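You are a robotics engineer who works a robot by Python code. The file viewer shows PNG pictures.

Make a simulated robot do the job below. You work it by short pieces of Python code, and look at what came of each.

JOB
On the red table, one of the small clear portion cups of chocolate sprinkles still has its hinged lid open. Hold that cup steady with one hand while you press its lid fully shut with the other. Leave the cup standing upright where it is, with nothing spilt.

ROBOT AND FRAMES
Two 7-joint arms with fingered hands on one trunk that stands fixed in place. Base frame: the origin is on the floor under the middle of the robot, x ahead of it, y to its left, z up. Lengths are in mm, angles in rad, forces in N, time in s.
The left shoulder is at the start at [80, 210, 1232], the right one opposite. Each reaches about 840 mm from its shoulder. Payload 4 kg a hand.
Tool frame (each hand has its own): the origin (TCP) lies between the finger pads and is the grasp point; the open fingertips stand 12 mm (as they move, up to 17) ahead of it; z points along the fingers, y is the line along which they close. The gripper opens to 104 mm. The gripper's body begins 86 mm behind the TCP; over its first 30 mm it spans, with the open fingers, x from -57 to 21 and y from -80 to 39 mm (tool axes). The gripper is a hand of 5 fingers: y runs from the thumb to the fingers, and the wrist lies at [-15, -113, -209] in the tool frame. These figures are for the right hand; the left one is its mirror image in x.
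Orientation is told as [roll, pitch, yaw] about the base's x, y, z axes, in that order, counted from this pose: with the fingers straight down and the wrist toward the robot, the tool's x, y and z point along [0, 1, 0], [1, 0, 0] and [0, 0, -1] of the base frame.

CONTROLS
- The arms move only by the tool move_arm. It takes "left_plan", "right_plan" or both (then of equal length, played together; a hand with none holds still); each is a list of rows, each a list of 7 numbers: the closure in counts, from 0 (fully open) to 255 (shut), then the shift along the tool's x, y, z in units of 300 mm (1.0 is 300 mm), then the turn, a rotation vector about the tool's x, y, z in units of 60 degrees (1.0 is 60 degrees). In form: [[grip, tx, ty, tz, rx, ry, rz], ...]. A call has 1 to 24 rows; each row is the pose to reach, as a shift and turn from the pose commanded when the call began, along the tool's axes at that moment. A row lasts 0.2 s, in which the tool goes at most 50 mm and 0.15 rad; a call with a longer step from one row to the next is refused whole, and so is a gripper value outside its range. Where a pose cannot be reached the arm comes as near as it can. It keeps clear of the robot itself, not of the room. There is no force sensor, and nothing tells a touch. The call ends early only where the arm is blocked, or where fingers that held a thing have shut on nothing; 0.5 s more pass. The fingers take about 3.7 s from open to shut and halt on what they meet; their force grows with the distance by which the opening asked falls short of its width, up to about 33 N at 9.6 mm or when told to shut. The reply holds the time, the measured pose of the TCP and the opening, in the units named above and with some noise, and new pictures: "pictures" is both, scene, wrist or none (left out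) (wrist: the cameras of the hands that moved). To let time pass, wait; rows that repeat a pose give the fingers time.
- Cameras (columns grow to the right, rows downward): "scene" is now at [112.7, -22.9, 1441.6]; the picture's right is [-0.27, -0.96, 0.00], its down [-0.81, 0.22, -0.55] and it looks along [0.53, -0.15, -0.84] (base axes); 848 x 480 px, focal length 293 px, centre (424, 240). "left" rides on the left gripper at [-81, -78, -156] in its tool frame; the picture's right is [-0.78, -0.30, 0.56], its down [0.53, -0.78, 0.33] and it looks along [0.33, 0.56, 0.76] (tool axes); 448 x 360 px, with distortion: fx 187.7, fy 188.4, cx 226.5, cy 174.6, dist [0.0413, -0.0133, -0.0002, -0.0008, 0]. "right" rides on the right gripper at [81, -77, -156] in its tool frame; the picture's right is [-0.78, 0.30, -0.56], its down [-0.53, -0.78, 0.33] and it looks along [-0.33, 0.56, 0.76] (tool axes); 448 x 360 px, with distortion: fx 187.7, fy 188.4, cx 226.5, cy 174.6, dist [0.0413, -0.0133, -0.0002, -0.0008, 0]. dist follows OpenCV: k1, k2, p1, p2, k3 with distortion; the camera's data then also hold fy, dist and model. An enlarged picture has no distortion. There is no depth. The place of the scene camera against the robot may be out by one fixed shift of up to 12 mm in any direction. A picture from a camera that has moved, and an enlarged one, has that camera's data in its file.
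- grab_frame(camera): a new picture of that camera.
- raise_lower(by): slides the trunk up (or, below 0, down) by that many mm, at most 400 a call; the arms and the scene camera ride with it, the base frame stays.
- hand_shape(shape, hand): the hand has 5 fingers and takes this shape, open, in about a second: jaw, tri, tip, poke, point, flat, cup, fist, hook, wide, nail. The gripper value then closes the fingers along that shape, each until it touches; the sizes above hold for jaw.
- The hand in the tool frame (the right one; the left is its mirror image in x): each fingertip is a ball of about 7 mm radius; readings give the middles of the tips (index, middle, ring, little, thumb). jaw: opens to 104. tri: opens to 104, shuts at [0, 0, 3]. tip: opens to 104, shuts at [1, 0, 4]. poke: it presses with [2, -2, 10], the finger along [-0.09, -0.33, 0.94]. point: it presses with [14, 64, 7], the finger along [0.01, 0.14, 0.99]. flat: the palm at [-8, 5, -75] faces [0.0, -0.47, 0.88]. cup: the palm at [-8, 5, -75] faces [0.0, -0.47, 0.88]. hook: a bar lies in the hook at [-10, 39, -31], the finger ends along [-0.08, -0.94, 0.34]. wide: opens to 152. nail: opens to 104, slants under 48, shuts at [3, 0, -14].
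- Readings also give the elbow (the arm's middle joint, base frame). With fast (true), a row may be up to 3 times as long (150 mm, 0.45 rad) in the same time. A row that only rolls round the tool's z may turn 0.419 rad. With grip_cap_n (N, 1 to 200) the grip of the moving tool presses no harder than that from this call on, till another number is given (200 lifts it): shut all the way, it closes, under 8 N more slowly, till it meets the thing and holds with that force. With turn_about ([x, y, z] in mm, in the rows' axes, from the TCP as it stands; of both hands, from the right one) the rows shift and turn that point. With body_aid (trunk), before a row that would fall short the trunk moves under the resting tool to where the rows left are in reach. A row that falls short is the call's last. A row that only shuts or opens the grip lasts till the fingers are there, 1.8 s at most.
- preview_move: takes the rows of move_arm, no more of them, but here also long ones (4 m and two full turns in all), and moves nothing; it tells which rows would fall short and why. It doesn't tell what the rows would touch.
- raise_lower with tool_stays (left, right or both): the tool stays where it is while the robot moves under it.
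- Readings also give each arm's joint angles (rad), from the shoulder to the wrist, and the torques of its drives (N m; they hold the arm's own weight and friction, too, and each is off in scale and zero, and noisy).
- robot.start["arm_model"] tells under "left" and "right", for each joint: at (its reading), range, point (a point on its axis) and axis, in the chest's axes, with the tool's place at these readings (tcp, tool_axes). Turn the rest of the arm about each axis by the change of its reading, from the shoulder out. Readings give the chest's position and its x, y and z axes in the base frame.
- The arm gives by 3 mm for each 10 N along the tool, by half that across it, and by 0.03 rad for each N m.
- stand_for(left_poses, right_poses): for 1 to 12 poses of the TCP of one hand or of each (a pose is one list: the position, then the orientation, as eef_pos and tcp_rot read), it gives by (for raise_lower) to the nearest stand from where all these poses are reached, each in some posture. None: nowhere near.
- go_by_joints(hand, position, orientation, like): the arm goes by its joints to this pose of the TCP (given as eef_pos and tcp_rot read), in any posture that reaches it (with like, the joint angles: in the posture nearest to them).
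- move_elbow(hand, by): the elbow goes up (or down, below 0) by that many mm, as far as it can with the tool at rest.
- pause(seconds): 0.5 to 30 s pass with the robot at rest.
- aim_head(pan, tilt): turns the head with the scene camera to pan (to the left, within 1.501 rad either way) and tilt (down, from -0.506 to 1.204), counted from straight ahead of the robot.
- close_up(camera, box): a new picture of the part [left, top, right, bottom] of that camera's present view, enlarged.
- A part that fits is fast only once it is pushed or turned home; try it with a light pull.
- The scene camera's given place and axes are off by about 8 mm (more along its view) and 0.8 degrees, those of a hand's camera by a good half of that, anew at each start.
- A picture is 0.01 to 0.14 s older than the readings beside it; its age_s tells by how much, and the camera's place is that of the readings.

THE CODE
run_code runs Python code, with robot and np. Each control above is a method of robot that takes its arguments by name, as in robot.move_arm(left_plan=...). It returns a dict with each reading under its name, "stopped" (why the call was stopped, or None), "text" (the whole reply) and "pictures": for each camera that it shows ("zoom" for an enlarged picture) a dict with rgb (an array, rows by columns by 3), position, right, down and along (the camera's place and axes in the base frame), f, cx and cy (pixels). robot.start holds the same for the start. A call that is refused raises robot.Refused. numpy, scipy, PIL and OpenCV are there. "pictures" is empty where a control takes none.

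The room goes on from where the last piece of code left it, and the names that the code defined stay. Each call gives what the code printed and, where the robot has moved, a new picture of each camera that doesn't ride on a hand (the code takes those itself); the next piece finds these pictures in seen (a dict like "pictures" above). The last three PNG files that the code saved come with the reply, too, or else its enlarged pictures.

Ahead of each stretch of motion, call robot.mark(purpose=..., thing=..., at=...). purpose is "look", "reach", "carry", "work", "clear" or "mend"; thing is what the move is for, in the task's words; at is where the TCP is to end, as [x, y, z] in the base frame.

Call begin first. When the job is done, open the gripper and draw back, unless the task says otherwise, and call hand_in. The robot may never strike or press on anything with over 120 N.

Request:
begin()

```text
The code runs in /workdir/runs/start0.
time: 0.0
left_eef_pos: [464.5, 79.6, 1010.2]
left_tcp_rot: [0.002, 0.003, -0.001]
left_gripper_width: 103.6
left_shape: jaw
left_fingertips: [[-6.4, 58.1, 3.4], [11.0, 58.8, 4.0], [27.7, 60.8, 0.1], [43.3, 57.1, -18.9], [0.2, -58.6, 2.1]]
left_joint angles: [-0.312, 0.539, -0.11, 1.993, -0.208, -1.923, 0.291]
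left_joint torques: [0.19, 9.77, 0.18, 4.07, -0.22, 0.81, 0.01]
left_elbow: [210.5, 170.8, 961.5]
right_eef_pos: [388.6, -246.2, 1001.1]
right_tcp_rot: [0.002, 0.002, 0.001]
right_gripper_width: 103.8
right_shape: jaw
right_fingertips: [[5.2, 58.2, 2.5], [-11.2, 59.8, 4.5], [-28.8, 59.5, -1.0], [-42.6, 57.4, -18.4], [0.2, -58.7, 1.5]]
right_joint angles: [0.227, 0.302, 0.033, 2.328, 0.161, -1.995, -0.147]
right_joint torques: [0.15, 6.58, 0.22, 2.77, 0.18, 0.92, 0.02]
right_elbow: [150.1, -222.4, 939.1]
trunk travel left (down, up): [-607.0, 233.0]
chest position: [2.5, 0.5, 1231.8]
chest axes: [[1.0, 0.0, -0.0021], [0.0, 1.0, 0.0004], [0.0021, -0.0004, 1.0]]
head pan, tilt: [-0.272, 0.988]
at 0 s; pictures: scene
```

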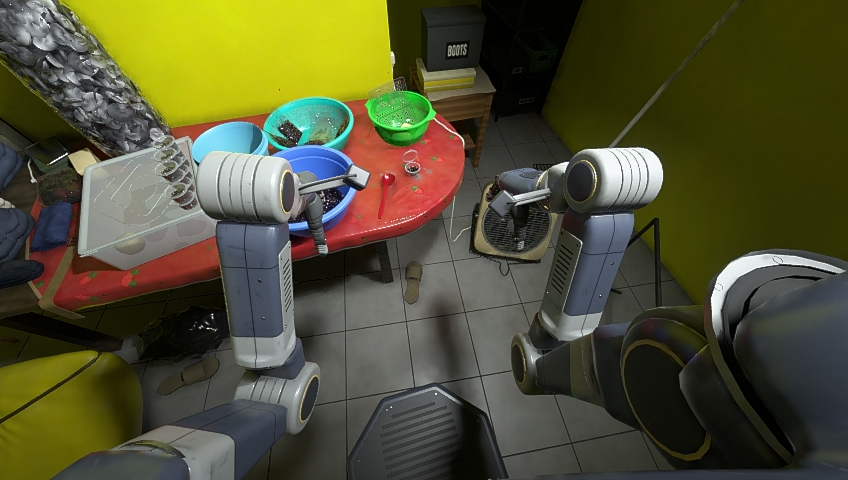

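```python
import numpy as np, json
from PIL import Image
s=robot.start
print(s.keys())
print({k:v for k,v in s['pictures']['scene'].items() if k!='rgb'})
print(json.dumps(s['arm_model'],default=lambda x:np.array(x).tolist()))
z=robot.close_up(camera='scene',box=[372,135,452,195])
print({k:v for k,v in z['pictures']['zoom'].items() if k!='rgb'})
Image.fromarray(z['pictures']['zoom']['rgb']).save('z0.png')
z1=robot.close_up(camera='scene',box=[250,70,490,260])
Image.fromarray(z1['pictures']['zoom']['rgb']).save('z1.png')
z2=robot.close_up(camera='scene',box=[60,100,260,280])
Image.fromarray(z2['pictures']['zoom']['rgb']).save('z2.png')
```

```text
dict_keys(['stopped', 'text', 'time', 'left_eef_pos', 'left_tcp_rot', 'left_gripper_width', 'left_shape', 'left_fingertips', 'left_joint angles', 'left_joint torques', 'left_elbow', 'right_eef_pos', 'right_tcp_rot', 'right_gripper_width', 'right_shape', 'right_fingertips', 'right_joint angles', 'right_joint torques', 'right_elbow', 'trunk travel left (down, up)', 'chest position', 'chest axes', 'head pan, tilt', 'pictures', 'arm_model'])
{'position': array([ 112.7,  -22.9, 1441.6]), 'right': array([-2.690e-01, -9.631e-01,  1.000e-04]), 'down': array([-0.8051,  0.2248, -0.5489]), 'along': array([ 0.5287, -0.1478, -0.8359]), 'f': 293.0, 'cx': 424.0, 'cy': 240.0, 'age_s': 0.039}
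{"left": {"at": [-0.31294, 0.53983, -0.10943, 1.99317, -0.20752, -1.92405, 0.29112], "range": [[-1.8675, 1.8675], [-1.15192, 2.16421], [-2.56563, 2.56563], [0.03491, 2.56563], [-2.86234, 2.86234], [-2.00713, 2.00713], [-3.00197, 3.00197]], "point": [[77.3, 210.6, 70.2], [77.5, 210.5, 0.2], [121.6, 196.3, -76.9], [209.2, 170.3, -267.1], [242.5, 150.4, -177.1], [346.0, 95.5, -10.0], [388.3, 95.5, -65.8]], "axis": [[-0.0021, 0.0004, 1.0], [-0.3078, -0.9514, -0.0002], [-0.4908, 0.1586, 0.8567], [-0.395, -0.917, -0.0565], [-0.5071, 0.2689, -0.8188], [-0.2287, -0.958, -0.173], [-0.6043, 0.0003, 0.7968]], "slides": [false, false, false, false, false, false, false], "tcp": [460.1, 80.4, -218.9], "tool_axes": [[0.0, 1.0, -0.0005], [1.0, 0.0, 0.0031], [0.0031, -0.0005, -1.0]]}, "right": {"at": [0.22724, 0.30159, 0.03281, 2.32809, 0.16074, -1.99509, -0.14713], "range": [[-1.8675, 1.8675], [-1.15192, 2.16421], [-2.56563, 2.56563], [0.03491, 2.56563], [-2.86234, 2.86234], [-2.00713, 2.00713], [-3.00197, 3.00197]], "point": [[77.3, -209.4, 70.3], [77.5, -209.5, 0.3], [103.7, -215.5, -85.5], [146.5, -224.7, -291.9], [174.6, -233.1, -198.4], [270.4, -260.3, -20.3], [312.7, -260.3, -76.1]], "axis": [[0.0021, -0.0004, -1.0], [-0.2252, -0.9743, 0.0], [0.2914, -0.0673, -0.9542], [-0.2556, -0.9667, -0.0098], [0.4696, -0.1331, 0.8728], [-0.1171, -0.9892, -0.0878], [0.6042, -0.0007, -0.7969]], "slides": [false, false, false, false, false, false, false], "tcp": [384.5, -245.5, -229.2], "tool_axes": [[0.0002, 1.0, -0.0008], [1.0, -0.0002, 0.0029], [0.0029, -0.0008, -1.0]]}}
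{'position': array([ 112.7,  -22.9, 1441.6]), 'right': array([-2.690e-01, -9.631e-01,  1.000e-04]), 'down': array([-0.8051,  0.2248, -0.5489]), 'along': array([ 0.5287, -0.1478, -0.8359]), 'f': 2343.7, 'cx': 520.0, 'cy': 840.0, 'age_s': 0.039}
at 0 s; pictures: z0.png, z1.png, z2.png
```

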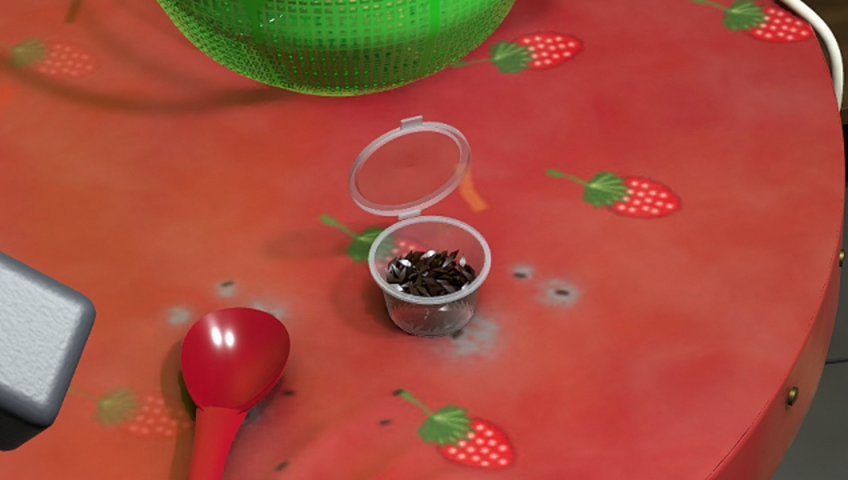

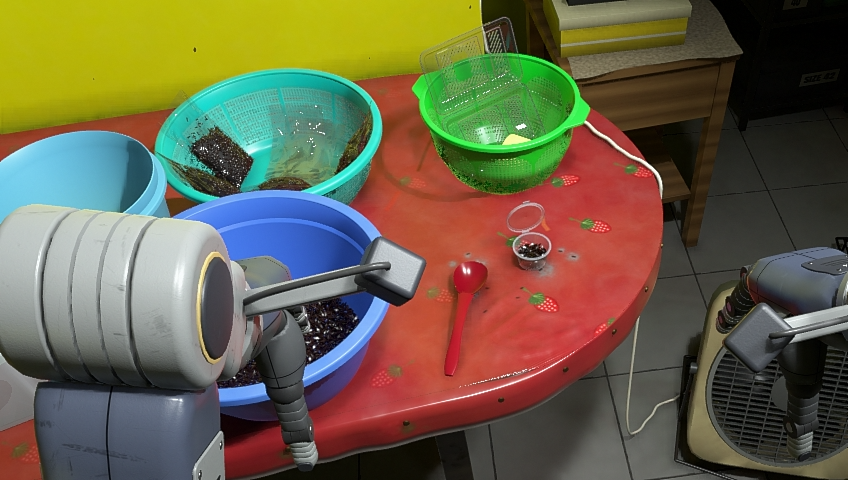

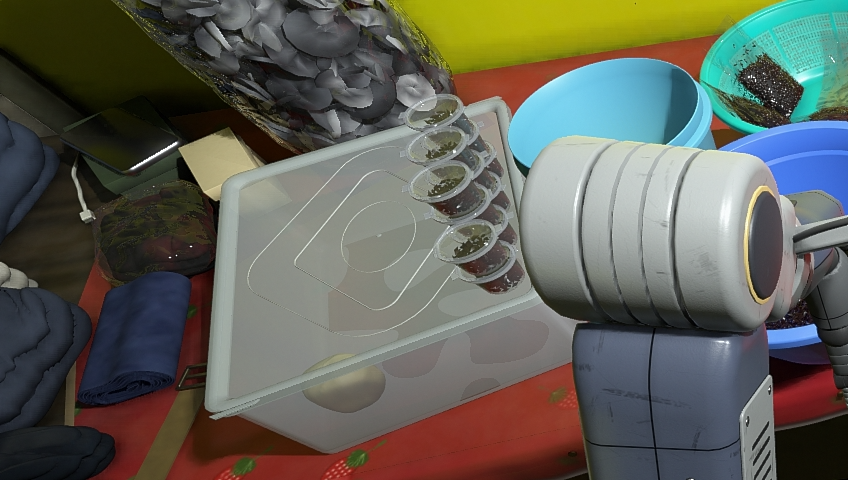

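```python
L0=robot.grab_frame(camera='left')['pictures']['left']
R0=robot.grab_frame(camera='right')['pictures']['right']
for n,p in (('L0',L0),('R0',R0)):
    print({k:v for k,v in p.items() if k!='rgb'})
    Image.fromarray(p['rgb']).resize((896,720),Image.LANCZOS).save(n+'.png')
Z0=robot.close_up(camera='scene',box=[392,144,432,182])['pictures']['zoom']
print({k:v for k,v in Z0.items() if k!='rgb'}, Z0['rgb'].shape)
Image.fromarray(Z0['rgb']).save('z0.png')
```

```text
{'position': array([ 3.8740e+02, -1.1000e+00,  1.1675e+03]), 'right': array([-0.2967, -0.7753, -0.5576]), 'down': array([-0.7772,  0.5353, -0.3307]), 'along': array([ 0.5549,  0.3352, -0.7614]), 'f': 187.7, 'cx': 226.5, 'cy': 174.6, 'fy': 188.4, 'dist': array([ 0.0413, -0.0133, -0.0002, -0.0008,  0.    ]), 'model': 'radial', 'age_s': 0.043}
{'position': array([ 312.6, -164.1, 1158.2]), 'right': array([ 0.2961, -0.7765,  0.5562]), 'down': array([-0.7775, -0.5342, -0.3317]), 'along': array([ 0.5547, -0.3343, -0.7619]), 'f': 187.7, 'cx': 226.5, 'cy': 174.6, 'fy': 188.4, 'dist': array([ 0.0413, -0.0133, -0.0002, -0.0008,  0.    ]), 'model': 'radial', 'age_s': 0.049}
{'position': array([ 112.7,  -22.9, 1441.6]), 'right': array([-2.690e-01, -9.631e-01,  1.000e-04]), 'down': array([-0.8051,  0.2248, -0.5489]), 'along': array([ 0.5287, -0.1478, -0.8359]), 'f': 3700.5, 'cx': 575.6, 'cy': 1212.6, 'age_s': 0.039} (480, 848, 3)
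at 0 s; pictures: L0.png, R0.png, z0.png
```

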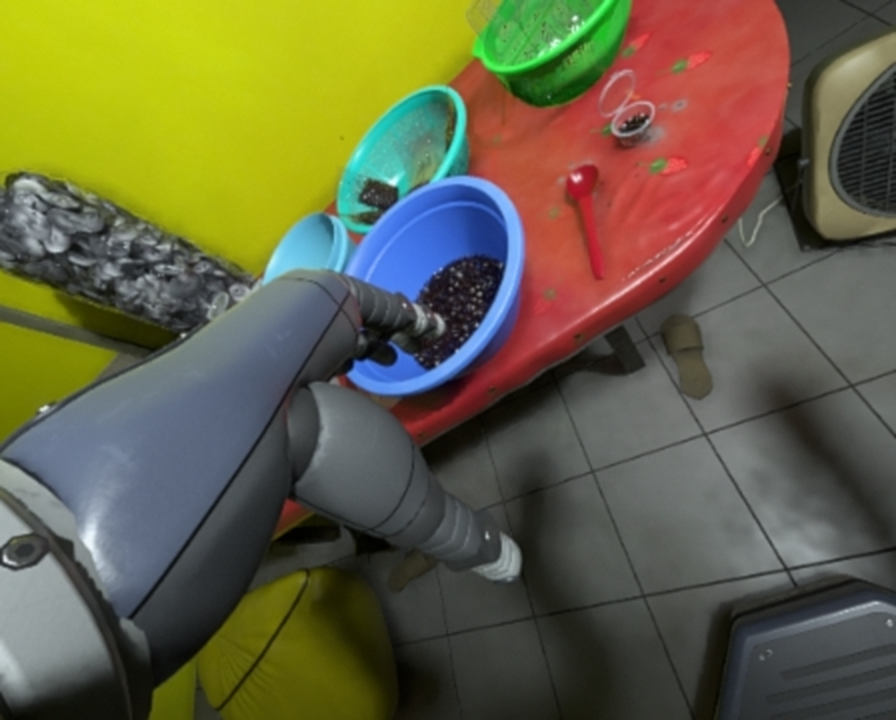

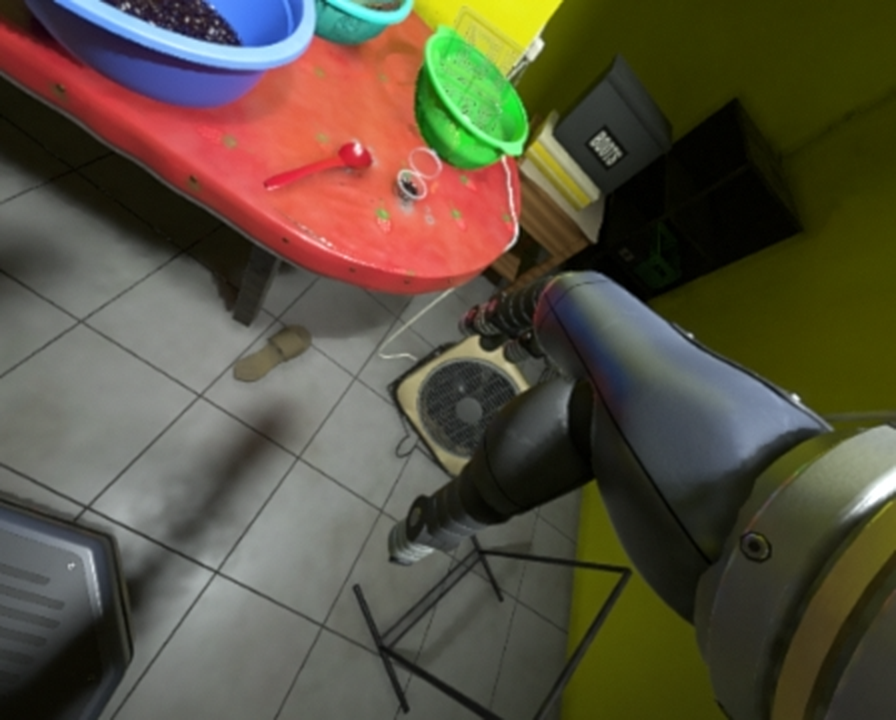

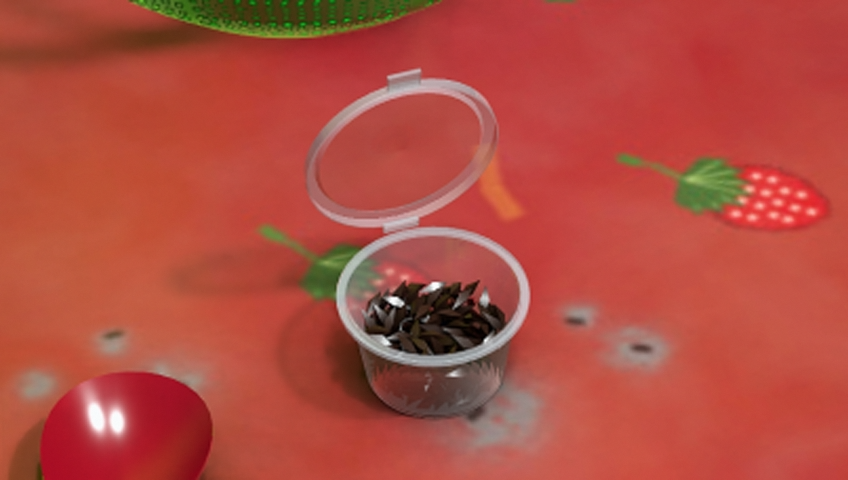

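```python
ZL=robot.close_up(camera='left',box=[280,25,350,85])['pictures']['zoom']
ZR=robot.close_up(camera='right',box=[175,60,245,115])['pictures']['zoom']
for n,p in (('ZL',ZL),('ZR',ZR)):
    print({k:v for k,v in p.items() if k!='rgb'},p['rgb'].shape)
    im=Image.fromarray(p['rgb']); im.resize((im.width*2,im.height*2),Image.LANCZOS).save(n+'.png')
```

```text
{'position': array([ 3.8740e+02, -1.1000e+00,  1.1675e+03]), 'right': array([-0.2967, -0.7753, -0.5576]), 'down': array([-0.7772,  0.5353, -0.3307]), 'along': array([ 0.5549,  0.3352, -0.7614]), 'f': 1152.7, 'cx': -309.2, 'cy': 895.7, 'age_s': 0.043} (358, 448, 3)
{'position': array([ 312.6, -164.1, 1158.2]), 'right': array([ 0.2961, -0.7765,  0.5562]), 'down': array([-0.7775, -0.5342, -0.3317]), 'along': array([ 0.5547, -0.3343, -0.7619]), 'f': 1209.4, 'cx': 329.0, 'cy': 731.9, 'age_s': 0.049} (358, 448, 3)
at 0 s; pictures: ZL.png, ZR.png
```

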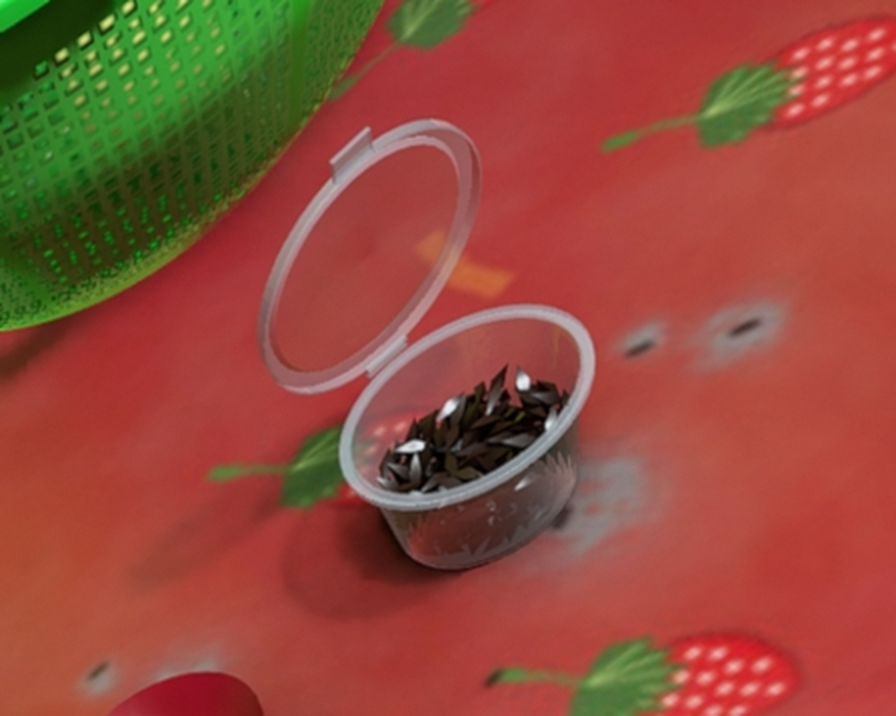

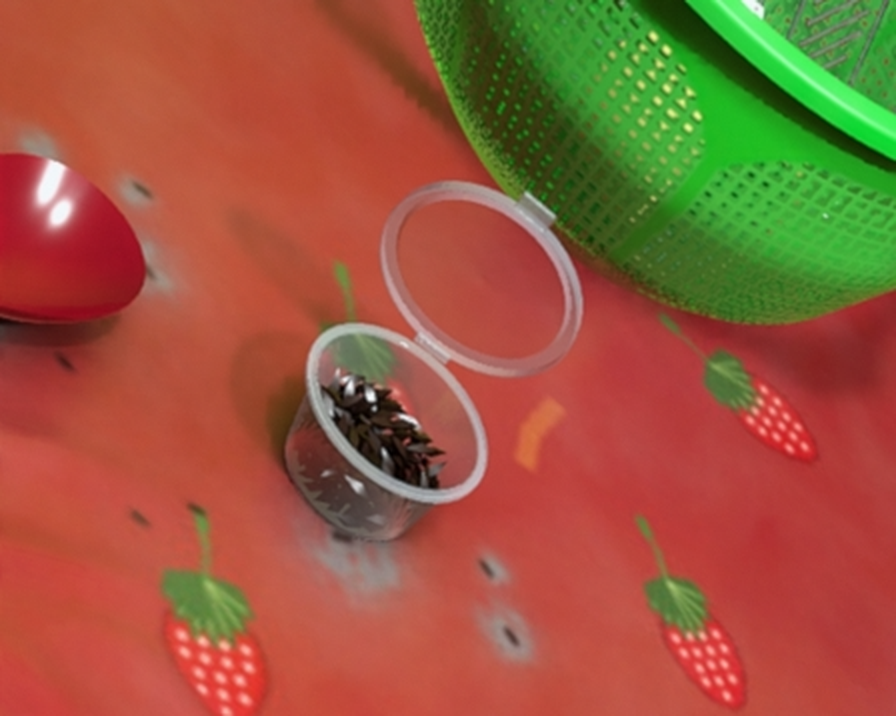

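```python
def ray(p,u,v):
    if 'dist' in p:
        import cv2
        K=np.array([[p['f'],0,p['cx']],[0,p['fy'],p['cy']],[0,0,1]])
        x,y=cv2.undistortPoints(np.array([[[u,v]]],float),K,np.array(p['dist'])).ravel()
    else:
        x,y=(u-p['cx'])/p['f'],(v-p['cy'])/p['f']
    d=p['along']+x*p['right']+y*p['down']
    return np.array(p['position'],float),d/np.linalg.norm(d)
def proj(p,X):
    X=np.atleast_2d(X)-p['position']
    x=X@p['right']/(X@p['along']); y=X@p['down']/(X@p['along'])
    if 'dist' in p:
        k1,k2,p1,p2,k3=p['dist']; r2=x*x+y*y; g=1+k1*r2+k2*r2*r2
        x,y=x*g+2*p1*x*y+p2*(r2+2*x*x), y*g+p1*(r2+2*y*y)+2*p2*x*y
    return np.c_[p['cx']+p['f']*x,p['cy']+p.get('fy',p['f'])*y]
def tri(rays):
    A=np.zeros((3,3));b=np.zeros(3)
    for o,d in rays:
        M=np.eye(3)-np.outer(d,d);A+=M;b+=M@o
    X=np.linalg.solve(A,b)
    return X,[float(np.round(np.linalg.norm(np.cross(X-o,d)),1)) for o,d in rays]
def onz(p,u,v,z):
    o,d=ray(p,u,v);return o+d*(z-o[2])/d[2]
np.set_printoptions(precision=2,suppress=True,linewidth=150)
F={'hinge':((401,226),(387,356),(434,347)),'tab':((404,72),(350,144),(541,204)),'rim':((433,296),(467,408),(397,413)),
's1':((576,320),(639,348),(487,568)),'s2':((641,348),(745,328),(512,637)),'s3':((111,335),(97,671),(141,189)),'stem':((620,158),(604,146),(663,317))}
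for k,(a,b,c) in F.items():
    r=[ray(Z0,*a),ray(ZL,b[0]/2,b[1]/2),ray(ZR,c[0]/2,c[1]/2)]
    print(k,tri(r),tri(r[1:]))
```

```text
hinge (array([ 860.05, -177.76,  754.14]), [7.5, 2.5, 5.0]) (array([ 855.45, -174.05,  755.08]), [1.1, 1.1])
tab (array([ 854.24, -179.22,  809.32]), [7.7, 2.0, 5.7]) (array([ 847.07, -174.94,  811.6 ]), [1.5, 1.5])
rim (array([ 829.9 , -179.1 ,  755.12]), [7.8, 2.5, 5.3]) (array([ 825.43, -175.44,  755.75]), [1.2, 1.2])
s1 (array([ 840.89, -220.8 ,  726.55]), [7.9, 2.3, 5.6]) (array([ 835.21, -216.32,  728.55]), [1.5, 1.5])
s2 (array([ 826.07, -235.3 ,  726.26]), [7.7, 2.1, 5.5]) (array([ 820.06, -230.69,  728.72]), [1.4, 1.4])
s3 (array([865.46, -97.8 , 729.55]), [7.5, 3.1, 4.5]) (array([865.28, -95.03, 726.39]), [0.9, 0.9])
stem (array([ 797.77, -209.88,  827.17]), [15.2, 17.1, 12.0]) (array([ 802.75, -203.22,  824.34]), [12.6, 12.6])
at 0 s; pictures: none, as the robot has not moved
```

```python
from scipy.spatial.transform import Rotation as Rot
from scipy.optimize import least_squares
S0=robot.start['pictures']['scene']
AM=robot.start['arm_model']
R_0=np.array([[0,1,0],[1,0,0],[0,0,-1.]]).T
def rpy2R(r): return Rot.from_euler('xyz',r).as_matrix()@R_0
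def R2rpy(R): return Rot.from_matrix(R@R_0.T).as_euler('xyz')
def fk(side,q,chest=(2.5,0.5,1231.8),CA=None):
    m=AM[side];R=np.eye(3);t=np.zeros(3);pts=[]
    for i in range(7):
        p=np.array(m['point'][i]);a=np.array(m['axis'][i]);a=a/np.linalg.norm(a)
        pts.append(R@p+t)
        Ri=Rot.from_rotvec(a*(q[i]-m['at'][i])).as_matrix()
        t=R@(p-Ri@p)+t;R=R@Ri
    C=np.array(robot.start['chest axes']).T if CA is None else np.array(CA).T
    tcp=C@(R@np.array(m['tcp'])+t)+chest
    return tcp,C@R@np.array(m['tool_axes']).T,np.array(pts)@C.T+chest
for sd in('left','right'):
    p,R,pts=fk(sd,s[sd+'_joint angles']);print(p,R2rpy(R),s[sd+'_eef_pos']);print(pts)
for n,uv in dict(edge1=(60,308),edge2=(215,275),edge3=(330,245),edge4=(400,222),edge5=(440,200),edge6=(462,170),edge7=(462,140),spoon=(388,179),spoon_end=(380,218),colbase=(402,146)).items():
    print(n,onz(S0,*uv,725))
for n,uv in dict(bowlR=(356,185),bowlN=(300,232),bowlNR=(340,215),bowlF=(310,146)).items():
    print(n,onz(S0,*uv,845))
print(robot.stand_for(left_poses=[[828,-177,760,0,-1.0,-0.4]])['text'])
print(robot.stand_for(right_poses=[[828,-177,745,0,-0.6,0]])['text'])
```

```text
[ 462.29   81.31 1011.71] [ 0. -0.  0.] [464.5, 79.6, 1010.2]
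[[  79.95  211.07 1301.92]
 [  80.    211.   1231.92]
 [ 123.89  196.89 1154.68]
 [ 210.97  171.11  964.22]
 [ 244.54  151.13 1054.1 ]
 [ 348.56   96.12 1220.84]
 [ 390.76   96.2  1164.96]]
[ 386.65 -244.85 1001.82] [-0. -0. -0.] [388.6, -246.2, 1001.1]
[[  79.95 -208.93 1301.85]
 [  80.   -209.   1231.85]
 [ 106.06 -214.97 1146.01]
 [ 148.51 -224.09  939.53]
 [ 176.77 -232.52 1032.98]
 [ 272.89 -259.79 1210.9 ]
 [ 315.1  -259.75 1155.03]]
edge1 [615.54 795.93 725.  ]
edge2 [609.02 427.03 725.  ]
edge3 [622.42 116.99 725.  ]
edge4 [648.86 -96.8  725.  ]
edge5 [ 700.25 -240.51  725.  ]
edge6 [ 810.39 -354.8   725.  ]
edge7 [ 961.94 -409.    725.  ]
spoon [836.98 -98.64 725.  ]
spoon_end [680.38 -40.98 725.  ]
colbase [ 989.36 -183.21  725.  ]
bowlR [716.93   4.39 845.  ]
bowlN [595.62 161.43 845.  ]
bowlNR [622.67  59.61 845.  ]
bowlF [918.89 117.06 845.  ]
by: None
by: -400.0
at 0 s; pictures: scene
```

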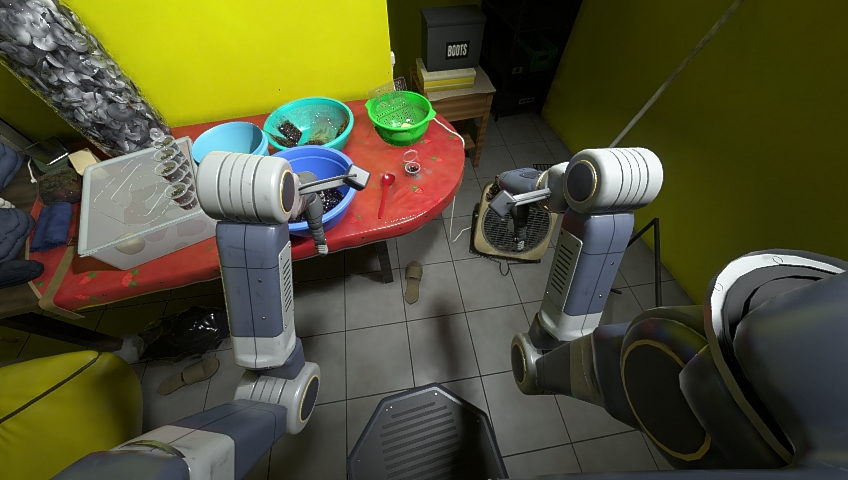

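```python
import cv2
def cu(cam,box): return robot.close_up(camera=cam,box=[int(b) for b in box])['pictures']['zoom']
def ortho(p,z,xr,yr,res):
    xs=np.arange(xr[1],xr[0],-res);ys=np.arange(yr[1],yr[0],-res)
    Y,X=np.meshgrid(ys,xs);P=np.c_[X.ravel(),Y.ravel(),np.full(X.size,z)]
    uv=proj(p,P).reshape(X.shape+(2,)).astype(np.float32)-0.5
    return cv2.remap(p['rgb'],uv[...,0],uv[...,1],cv2.INTER_LINEAR)
FS=cu('scene',[290,240,570,400]);FL=cu('left',[220,130,448,330]);FR=cu('right',[0,80,230,300])
TS=cu('scene',[320,110,500,250]);TL=cu('left',[240,0,410,170]);TR=cu('right',[80,10,270,160])
a=np.hstack([ortho(p,0,(200,1400),(-900,300),2.5) for p in (FS,FL,FR)])
Image.fromarray(np.clip(a*1.8,0,255).astype(np.uint8)).save('a.png')
b=np.hstack([ortho(p,725,(580,1130),(-430,120),1) for p in (TS,TL,TR)])
Image.fromarray(b).save('b.png')
```

```text
at 0 s; pictures: a.png, b.png
```

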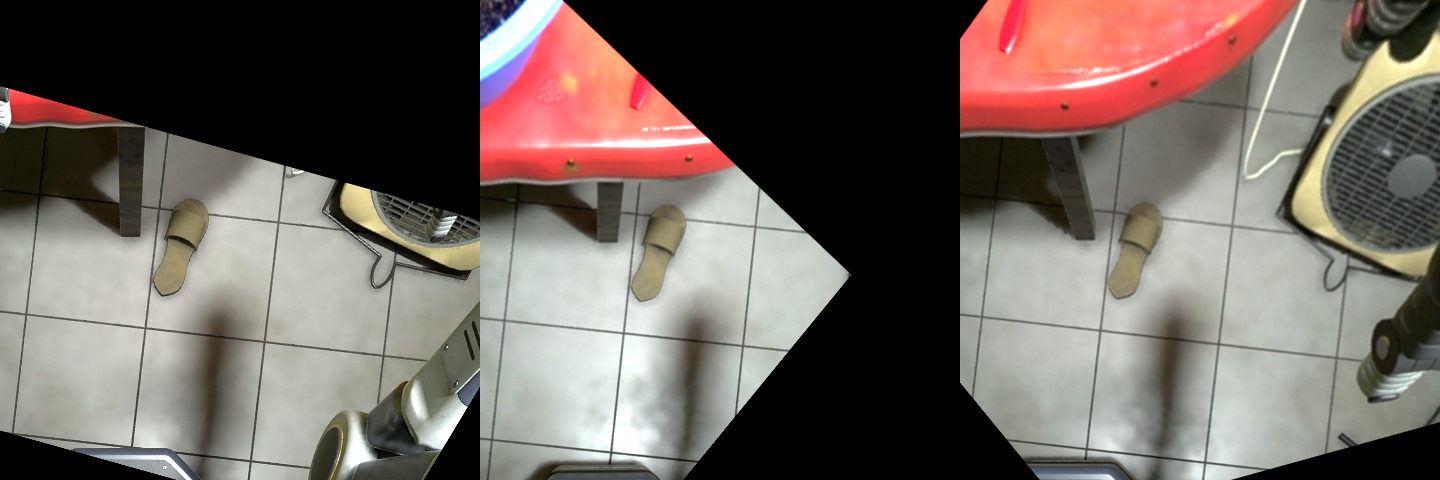

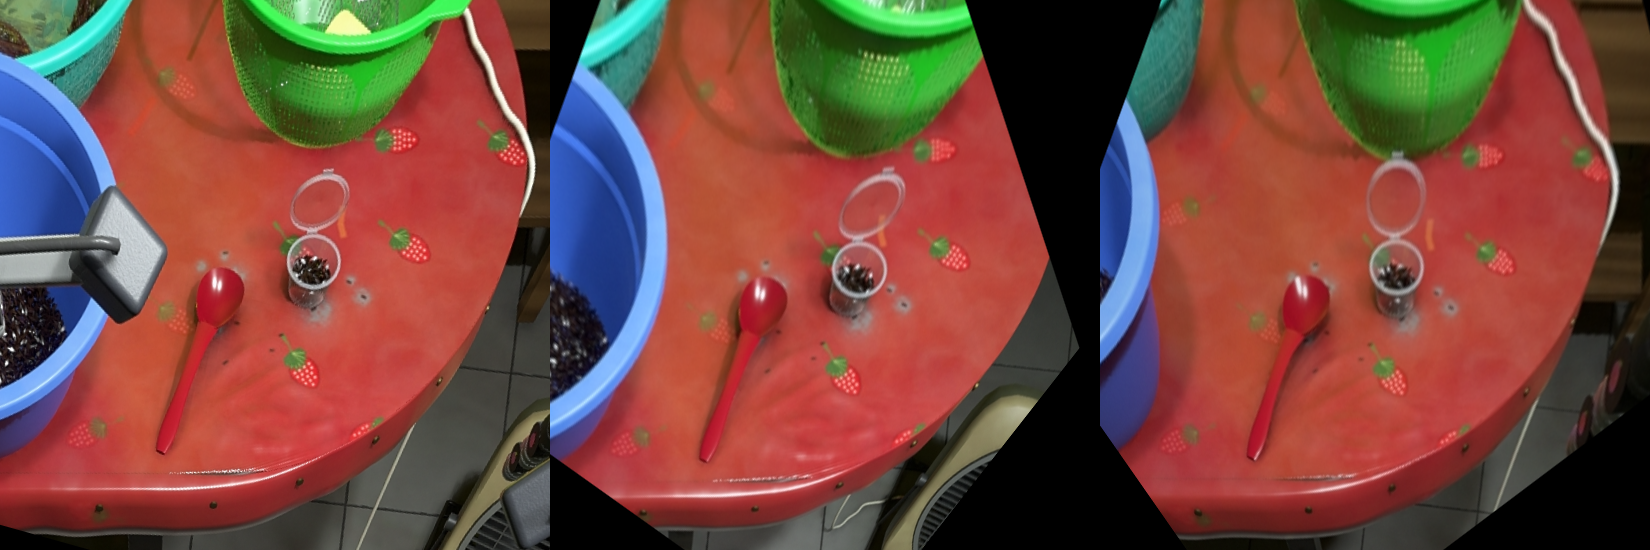

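```python
from scipy import ndimage as ndi
def sample(p,P):
    uv=proj(p,P)-0.5;g=p['rgb'].astype(float).mean(2)
    return ndi.map_coordinates(g,[uv[:,1],uv[:,0]],order=1,cval=np.nan)
ang=np.radians(-6.6);e1=np.array([np.cos(ang),np.sin(ang),0]);e2=np.array([-np.sin(ang),np.cos(ang),0])
def cross_at(p,c):
    c=np.array(c,float);q=[]
    for it in range(2):
        q=[]
        for a,b in((e1,e2),(e2,e1)):
            offs=np.arange(-30,30.1,0.5);ts=np.r_[np.arange(-50,-8,2),np.arange(10,51,2)]
            P=c+offs[:,None,None]*a+ts[None,:,None]*b
            v=sample(p,P.reshape(-1,3)).reshape(len(offs),-1).mean(1)
            if np.isnan(v).any(): return None
            v=ndi.gaussian_filter1d(v,3)/ndi.gaussian_filter1d(v,20)
            i=v.argmin();q.append(v[i]);c=c+offs[i]*a
    return c if max(q)<0.88 else None
c00=np.array([1400-331*2.5,300-145*2.5,0])
FS2=cu('scene',[100,300,330,440]);FS3=cu('scene',[440,100,620,240]);FR2=cu('right',[30,200,230,360])
floor_obs=[]
for cam,ps in(('scene',[FS,FS2,FS3]),('left',[FL]),('right',[FR,FR2])):
    for p in ps:
        for i in range(-3,8):
            for j in range(-6,6):
                P=c00+300*i*e1+300*j*e2
                if (P-p['position'])@p['along']<100: continue
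                c=cross_at(p,P)
                if c is not None:
                    floor_obs.append((cam,p,(i,j),proj(p,c)[0]));print(cam,i,j,c-P)
def patch(p,c,h,res=0.5): return ortho(p,c[2],(c[0]-h,c[0]+h),(c[1]-h,c[1]+h),res)
def hp(im):
    im=im.astype(np.float32);g=np.log(im+15);return g-cv2.GaussianBlur(g,(0,0),10)
def match(pa,pb,c,h=14,sr=22,res=0.5):
    A=hp(patch(pa,c,h+sr,res));B=hp(patch(pb,c,h+sr,res));k=int(sr/res);A=A[k:-k,k:-k]
    r=cv2.matchTemplate(B,A,cv2.TM_CCOEFF_NORMED);i,j=np.unravel_index(r.argmax(),r.shape)
    if not(0<i<r.shape[0]-1 and 0<j<r.shape[1]-1): return c,0
    di=0.5*(r[i-1,j]-r[i+1,j])/(r[i-1,j]-2*r[i,j]+r[i+1,j]);dj=0.5*(r[i,j-1]-r[i,j+1])/(r[i,j-1]-2*r[i,j]+r[i,j+1])
    return np.array(c)-np.array([(i+di-k)*res,(j+dj-k)*res,0]),r.max()
tab_obs=[];TP=[]
for k,(u,v) in enumerate([(400,140),(400,238),(415,250),(349,281),(363,297),(223,254),(295,353),(306,375),(168,313),(88,432),(175,80),(505,145),(272,350),(226,360),(368,427)]):
    c=np.array([1130-v,120-u,725.]);TP.append(c);o=[('scene',TS,k,proj(TS,c)[0])]
    for cam,p in(('left',TL),('right',TR)):
        c2,sc=match(TS,p,c,h=9 if k in(3,4,5,12,13) else 16);print(k,cam,c2-c,round(float(sc),2))
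        if sc>0.65:o.append((cam,p,k,proj(p,c2)[0]))
    if len(o)>1: tab_obs+=o
```

```text
scene -1 -1 [8.06 0.07 0.  ]
scene 0 -2 [8.18 1.07 0.  ]
scene 0 -1 [8.06 0.07 0.  ]
scene 0 0 [8.06 0.07 0.  ]
scene 0 1 [8.06 0.07 0.  ]
scene 1 -2 [-17.21   3.5    0.  ]
scene 1 -1 [8.56 0.02 0.  ]
scene 1 0 [ 9.06 -0.04  0.  ]
scene 1 1 [9.72 1.39 0.  ]
scene 0 3 [8.23 1.56 0.  ]
scene 0 4 [9.52 3.93 0.  ]
scene 2 -3 [-53.19 -15.99   0.  ]
scene 2 -1 [10.05 -0.16  0.  ]
scene 3 -2 [11.48 -0.83  0.  ]
scene 4 -4 [12.86 -1.99  0.  ]
scene 4 -3 [13.41 -1.55  0.  ]
scene 5 -4 [16.22 -3.39  0.  ]
scene 5 -3 [16.77 -2.95  0.  ]
left -1 0 [-4.85  1.57  0.  ]
left -1 1 [-7.39  1.36  0.  ]
left -1 2 [-10.37   1.7    0.  ]
left -1 3 [-12.91   1.49   0.  ]
left 0 -1 [-2.02  4.26  0.  ]
left 0 0 [-4.56  4.05  0.  ]
left 0 1 [-7.6  3.9  0. ]
left 0 2 [-10.58   4.24   0.  ]
left 1 -1 [-2.67  7.36  0.  ]
left 1 0 [-5.21  7.15  0.  ]
left 1 1 [-7.7   7.43  0.  ]
left 2 2 [ 31.61 -18.25   0.  ]
right -1 0 [ 3.98 12.63  0.  ]
right 0 -3 [ 2.97 21.3   0.  ]
right 0 -2 [ 2.57 17.82  0.  ]
right 0 -1 [ 2.22 14.84  0.  ]
right 0 0 [ 1.93 12.36  0.  ]
right 0 1 [ 1.76 10.87  0.  ]
right 1 -1 [-0.26 15.13  0.  ]
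right 1 0 [-0.55 12.65  0.  ]
right 1 1 [ 0.77 10.98  0.  ]
right -1 -3 [15.38 19.86  0.  ]
right -1 -2 [ 4.99 17.04  0.  ]
right -1 -1 [ 4.15 14.12  0.  ]
right 0 -2 [ 2.07 17.88  0.  ]
right 0 -1 [ 1.67 14.4   0.  ]
0 left [-9.97 11.69  0.  ] 0.82
0 right [-16.05  13.75   0.  ] 0.79
1 left [-8.23 10.31  0.  ] 0.93
1 right [-12.53  13.75   0.  ] 0.86
2 left [-8.09 10.29  0.  ] 0.93
2 right [-12.52  13.9    0.  ] 0.86
3 left [-9.33  7.9   0.  ] 0.63
3 right [-11.34  12.58   0.  ] 0.94
4 left [-7.92  9.48  0.  ] 0.97
4 right [-10.9   12.64   0.  ] 0.94
5 left [-9.81  9.06  0.  ] 0.96
5 right [-11.63   9.81   0.  ] 0.92
6 left [-7.65  8.51  0.  ] 0.96
6 right [-8.74 11.36  0.  ] 0.93
7 left [-7.49  8.36  0.  ] 0.96
7 right [-8.5  11.37  0.  ] 0.93
8 left [-9.51  8.3   0.  ] 0.93
8 right [-9.69  8.8   0.  ] 0.92
9 left [-9.02  6.8   0.  ] 0.95
9 right [-6.41  7.51  0.  ] 0.96
10 left [-13.38  10.27   0.  ] 0.8
10 right [-16.72   8.64   0.  ] 0.78
11 left [0. 0. 0.] 0.0
11 right [-16.36  16.85   0.  ] 0.82
12 left [-8.22  8.28  0.  ] 0.94
12 right [-9.01 10.85  0.  ] 0.94
13 left [-8.57  7.9   0.  ] 0.95
13 right [-8.48 10.38  0.  ] 0.92
14 left [-5.97  8.11  0.  ] 0.47
14 right [-7.34 11.88  0.  ] 0.8
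at 0 s; pictures: 019_zoom.png, 020_zoom.png, 021_zoom.png
```

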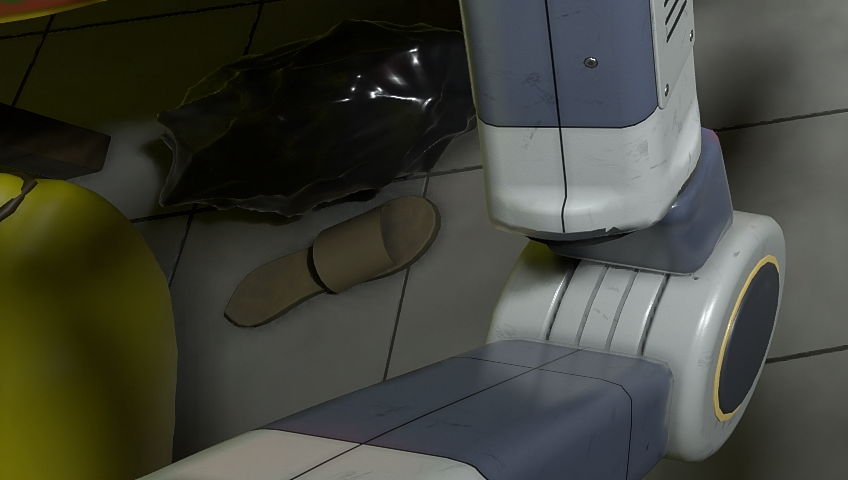

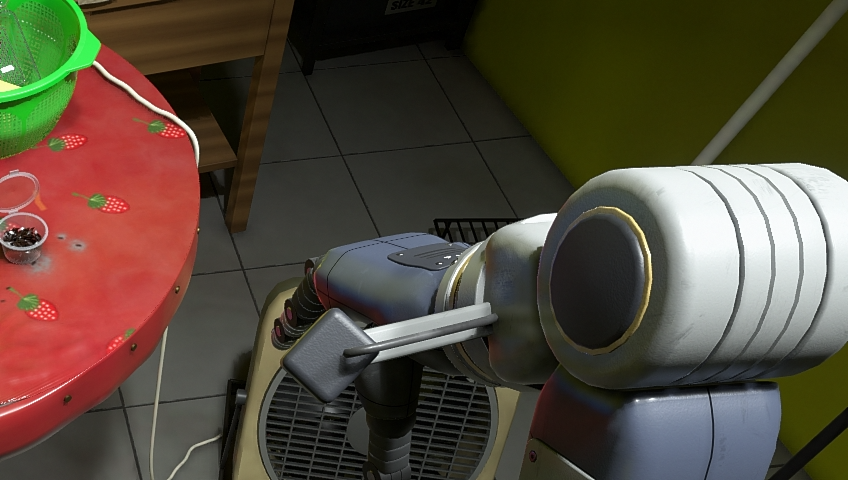

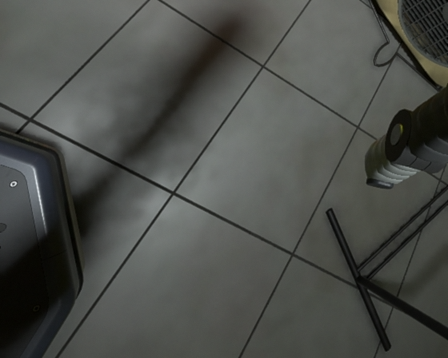

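```python
bad={('scene',(1,-2)),('scene',(2,-3)),('left',(2,2)),('right',(-1,-3))}
floor_obs=[o for o in floor_obs if (o[0],o[2]) not in bad]
CI={'scene':0,'left':1,'right':2}
def corr(p,e):
    A=np.array([p['right'],p['down'],p['along']]).T
    B=A@Rot.from_rotvec(e[3:6]).as_matrix();q=dict(p)
    q['position']=p['position']+A@e[:3];q['right'],q['down'],q['along']=B.T
    return q
def BA():
    def res(x):
        E=x[:18].reshape(3,6);gx,gy,ga,gs,tz=x[18:23];T=x[23:].reshape(-1,2);r=[]
        a=np.array([np.cos(ga),np.sin(ga),0]);b=np.array([-np.sin(ga),np.cos(ga),0]);cache={}
        def C(cam,p):
            if id(p) not in cache: cache[id(p)]=corr(p,E[CI[cam]])
            return cache[id(p)]
        for cam,p,(i,j),uv in floor_obs:
            r+=list((proj(C(cam,p),np.array([gx,gy,0])+gs*(i*a+j*b))[0]-uv)/p['f']/0.0006)
        for cam,p,k,uv in tab_obs:
            r+=list((proj(C(cam,p),np.r_[T[k],tz])[0]-uv)/p['f']/0.0006)
        r+=list((E/np.array([[5,5,8,.009,.009,.009],[3,3,4,.006,.006,.006],[3,3,4,.006,.006,.006]])).ravel())
        r+=list((T-np.array(TP)[:,:2]).ravel()/200)
        return np.array(r)
    x0=np.r_[np.zeros(18),c00[:2],ang,300,725,np.array(TP)[:,:2].ravel()]
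    o=least_squares(res,x0,loss='soft_l1',x_scale='jac');sd=np.sqrt(np.diag(np.linalg.inv(o.jac.T@o.jac)))
    return o,sd
o,sd=BA();E=o.x[:18].reshape(3,6)
print(o.cost,E*[1,1,1,57.3,57.3,57.3],o.x[18:23],sd[18:23],sd[29:31])
cZ=[corr(Z0,E[0]),corr(ZL,E[1]),corr(ZR,E[2])]
for k,(a,b,c) in F.items():
    print(k,tri([ray(cZ[0],*a),ray(cZ[1],b[0]/2,b[1]/2),ray(cZ[2],c[0]/2,c[1]/2)]))
```

```text
11.37991596115601 [[-7.58  0.71  3.31 -0.31  0.06 -0.35]
 [-0.13 -0.15  5.49  0.23 -0.    0.11]
 [ 2.82  2.29 -3.16  0.12  0.17 -0.37]] [573.08 -56.96  -0.11 298.74 721.8 ] [3.04 2.92 0.   0.85 3.06] [3.22 3.61]
hinge (array([ 862.81, -175.51,  750.16]), [0.4, 0.1, 0.3])
tab (array([ 854.33, -176.28,  807.62]), [0.1, 0.1, 0.1])
rim (array([ 834.35, -177.27,  749.57]), [0.3, 0.2, 0.2])
s1 (array([ 845.03, -219.26,  721.27]), [0.1, 0.1, 0.2])
s2 (array([ 830.38, -233.96,  720.8 ]), [0.3, 0.1, 0.1])
s3 (array([871.85, -95.46, 721.91]), [0.2, 0.4, 0.3])
stem (array([ 798.49, -207.1 ,  825.31]), [10.5, 15.6, 15.4])
at 0 s; pictures: none, as the robot has not moved
```

```python
robot.mark(purpose='reach',thing='open portion cup of chocolate sprinkles',at=[834,-177,735])
r=robot.hand_shape(shape='tip',hand='right')
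robot.mark(purpose='reach',thing='hinged lid of the portion cup',at=[820,-160,800])
r=robot.hand_shape(shape='point',hand='left')
print(r['text']);st1=r
L1=robot.grab_frame(camera='left')['pictures']['left'];R1=robot.grab_frame(camera='right')['pictures']['right']
HL=cu('left',[90,110,290,290]);HR=cu('right',[170,110,370,300])
HSL=cu('scene',[270,150,380,260]);HSR=cu('scene',[470,150,580,260])
Image.fromarray(np.hstack([HL['rgb'],HR['rgb']])).resize((1792,716),Image.LANCZOS).save('a.png')
Image.fromarray(np.vstack([HSL['rgb'],HSR['rgb']])).save('b.png')
```

```text
time: 2.5
left_eef_pos: [463.3, 80.3, 1011.8]
left_tcp_rot: [0.003, 0.003, -0.001]
left_gripper_width: 0.0
left_shape: point
left_fingertips: [[-13.2, 61.4, 1.4], [8.8, -8.5, -54.7], [25.0, -9.8, -57.8], [38.0, -10.0, -62.0], [-17.9, 33.0, -26.3]]
left_joint angles: [-0.314, 0.543, -0.11, 1.991, -0.208, -1.927, 0.291]
left_joint torques: [-0.09, 9.94, 0.45, 3.86, -0.18, 0.81, -0.04]
left_elbow: [215.4, 169.3, 967.3]
right_eef_pos: [388.7, -246.4, 1001.5]
right_tcp_rot: [0.002, 0.002, 0.001]
right_gripper_width: 104.0
right_shape: tip
right_fingertips: [[0.8, 57.4, 2.2], [-9.1, -2.6, -46.7], [-24.7, -7.2, -55.1], [-36.9, -7.8, -62.0], [0.5, -60.0, 1.7]]
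right_joint angles: [0.227, 0.305, 0.033, 2.327, 0.161, -1.998, -0.147]
right_joint torques: [0.05, 6.54, 0.19, 2.72, 0.18, 0.87, 0.04]
right_elbow: [147.2, -227.1, 937.2]
trunk travel left (down, up): [-607.0, 233.0]
chest position: [2.4, 0.5, 1231.8]
chest axes: [[1.0, 0.0, -0.002], [0.0, 1.0, 0.0004], [0.002, -0.0004, 1.0]]
head pan, tilt: [-0.272, 0.988]
at 2 s; pictures: scene, a.png, b.png
```

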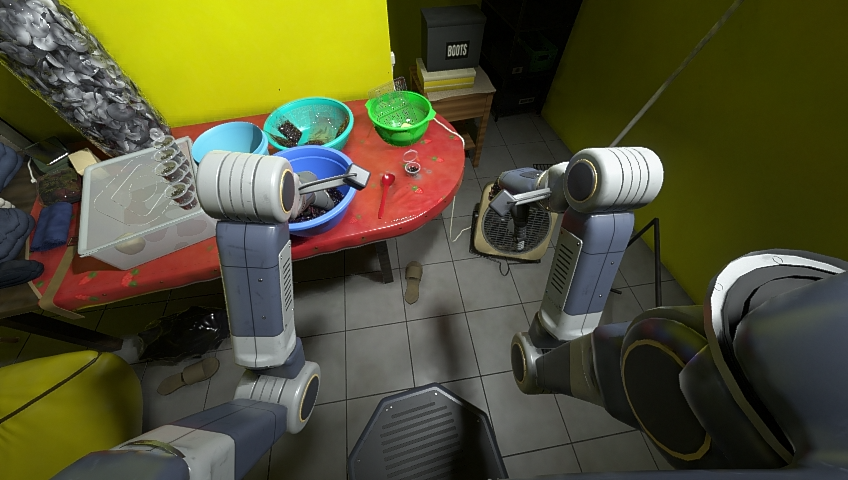

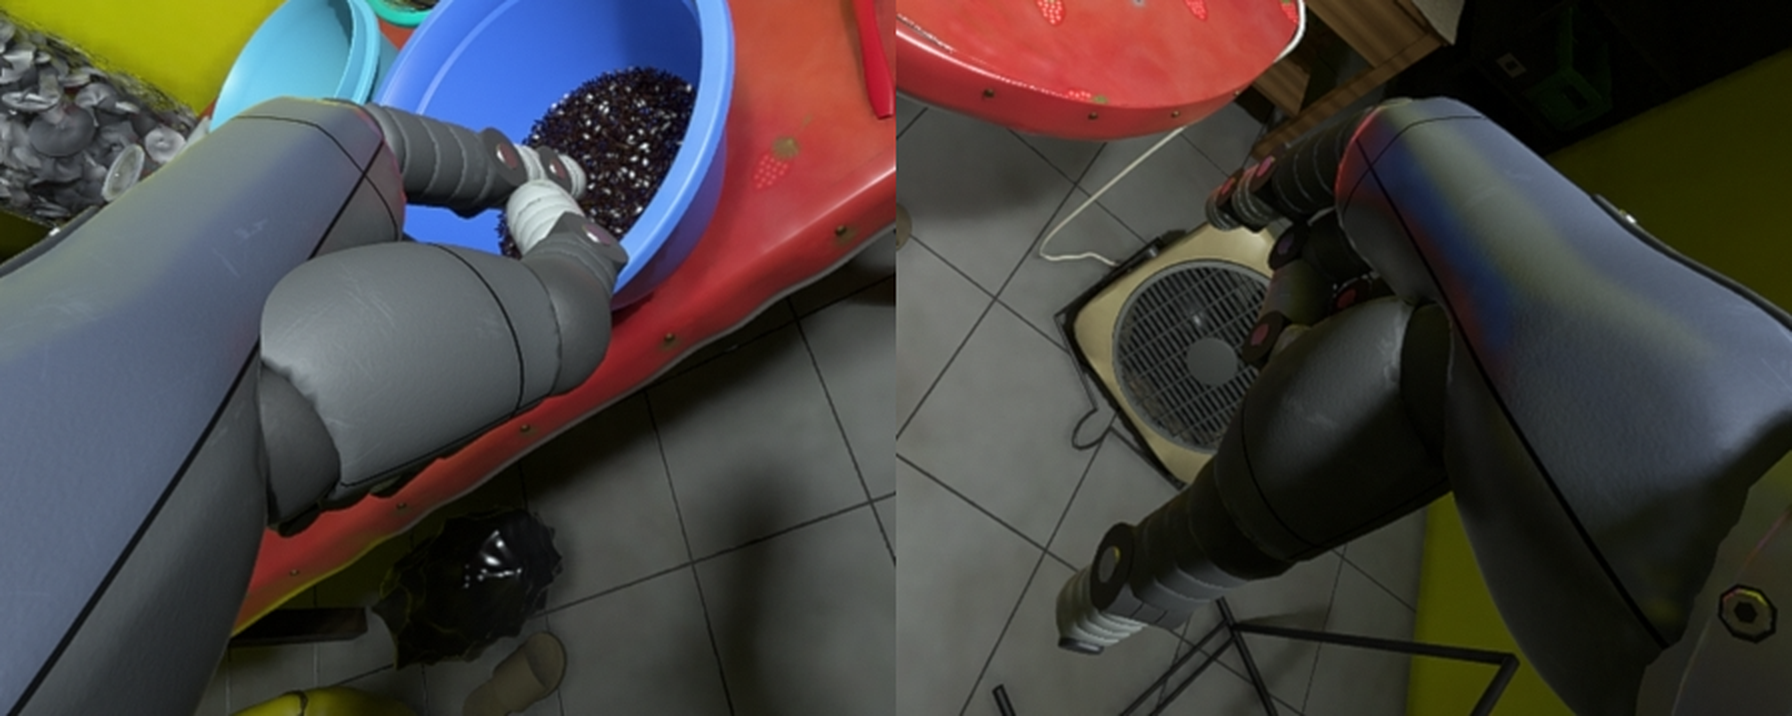

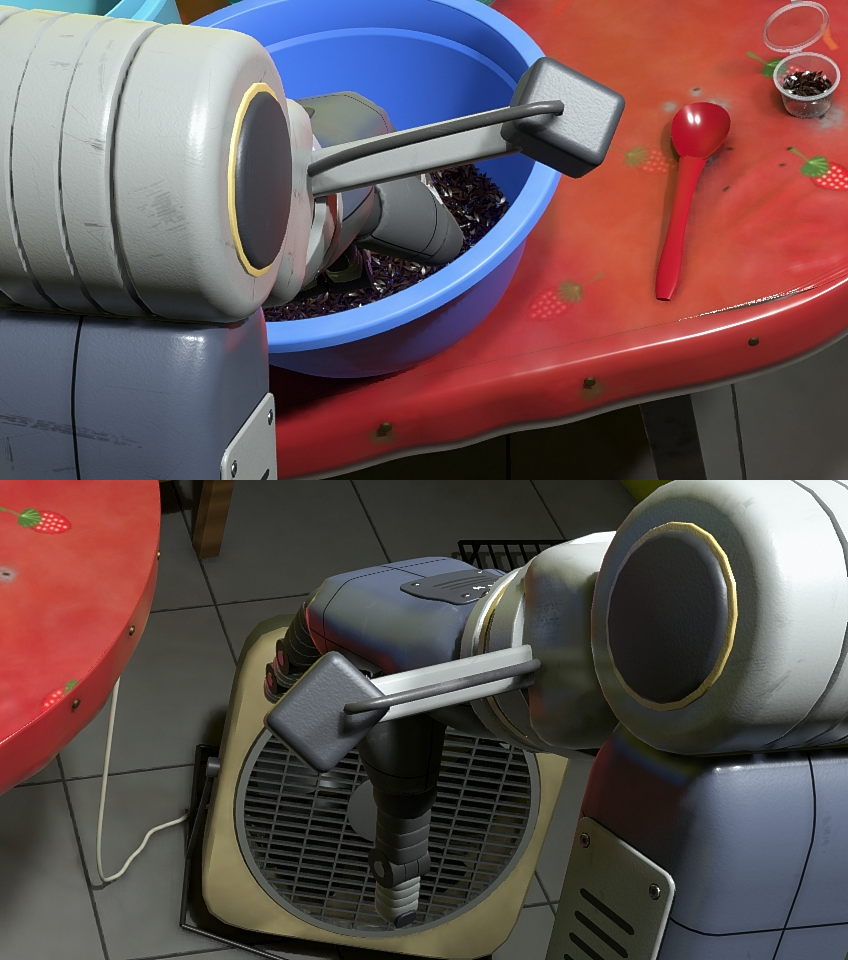

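```python
def pose(r,sd): return np.array(r[sd+'_eef_pos'],float),rpy2R(r[sd+'_tcp_rot'])
def on_tool_x(p,u,v,r,sd,x):
    o,d=ray(corr(p,E[CI[sd]]),u,v);t,R=pose(r,sd);o=R.T@(o-t);d=R.T@d
    return o+d*(x-o[0])/d[0]
for n,(u,v,x) in dict(tip=(565,175,-13.5),pip=(507,158,-21),mcp=(385,150,-12),thIP=(597,234,-28),thMCP=(565,335,-12),thbase=(300,400,-3)).items():
    print('L',n,on_tool_x(HL,u/2,v/2,st1,'left',x))
for n,(u,v,x) in dict(mpip=(1287,245,-2),mdip=(1262,337,-2),ipip=(1263,170,13),idip=(1227,190,10),thIP=(1108,562,9),thtip=(1085,625,0),thMCP=(1230,520,0),thbase=(1400,390,0)).items():
    print('R',n,on_tool_x(HR,(u-896)/2,v/2,st1,'right',x))
for sd,p in(('left',HL),('right',HR)):
    t,R=pose(st1,sd);print(2*proj(corr(p,E[CI[sd]]),t+np.array(st1[sd+'_fingertips'])@R.T), 2*proj(p,t+np.array(st1[sd+'_fingertips'])@R.T))
def fit_circle(obs,x0):
    def res(x):
        return [np.linalg.norm(onz(p,u,v,x[2])[:2]-x[:2])-x[3] for p,u,v in obs]
    o=least_squares(res,x0);return o.x,np.abs(o.fun).max()
c1=corr(z1['pictures']['zoom'],E[0]);cL0=corr(L0,E[1]);cR0=corr(R0,E[2])
print('blue',fit_circle([(c1,270,191),(c1,200,203),(c1,350,208),(c1,386,310),(c1,345,364),(c1,250,405),(cL0,230,88.5),(cL0,262,125),(cL0,245,171),(cL0,197,197.5),(cL0,190,109.5)],[760,170,845,170]))
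print('green',fit_circle([(c1,500,54),(c1,500,152),(c1,440,136),(c1,560,135),(c1,560,68),(cL0,257,37),(cL0,290,18),(cL0,242,31),(cR0,212,30),(cR0,230,63),(cR0,264,62),(cR0,245,31)],[1060,-180,840,120]))
```

```text
L tip [-13.5   73.54   5.53]
L pip [-21.    46.27 -39.75]
L mcp [-12.    37.46 -69.42]
L thIP [-28.    26.14 -23.75]
L thMCP [-12.     8.75 -23.32]
L thbase [ -3.   -16.64 -87.16]
R mpip [ -2.    30.53 -37.14]
R mdip [ -2.     2.97 -37.4 ]
R ipip [ 13.    43.25 -40.14]
R idip [ 10.    50.05 -18.65]
R thIP [  9.   -52.29 -22.67]
R thtip [  0.   -62.14  -4.78]
R thMCP [  0.   -41.06 -46.44]
R thbase [  0.   -21.05 -83.21]
[[567.61 200.29]
 [404.71 425.94]
 [333.11 469.65]
 [269.09 498.61]
 [547.93 231.58]] [[567.79 198.18]
 [410.86 415.36]
 [341.86 457.33]
 [280.21 485.09]
 [548.67 228.71]]
[[318.6  215.14]
 [411.07 364.5 ]
 [485.53 410.12]
 [548.91 434.06]
 [177.41 611.78]] [[330.21 220.4 ]
 [429.71 375.22]
 [506.45 421.66]
 [571.58 445.88]
 [192.93 628.28]]
blue (array([766.36, 164.19, 833.52, 163.32]), np.float64(4.06940816536823))
green (array([1042.36, -189.29,  827.6 ,  114.24]), np.float64(8.730027602786748))
at 2 s; pictures: none, as the robot has not moved
```

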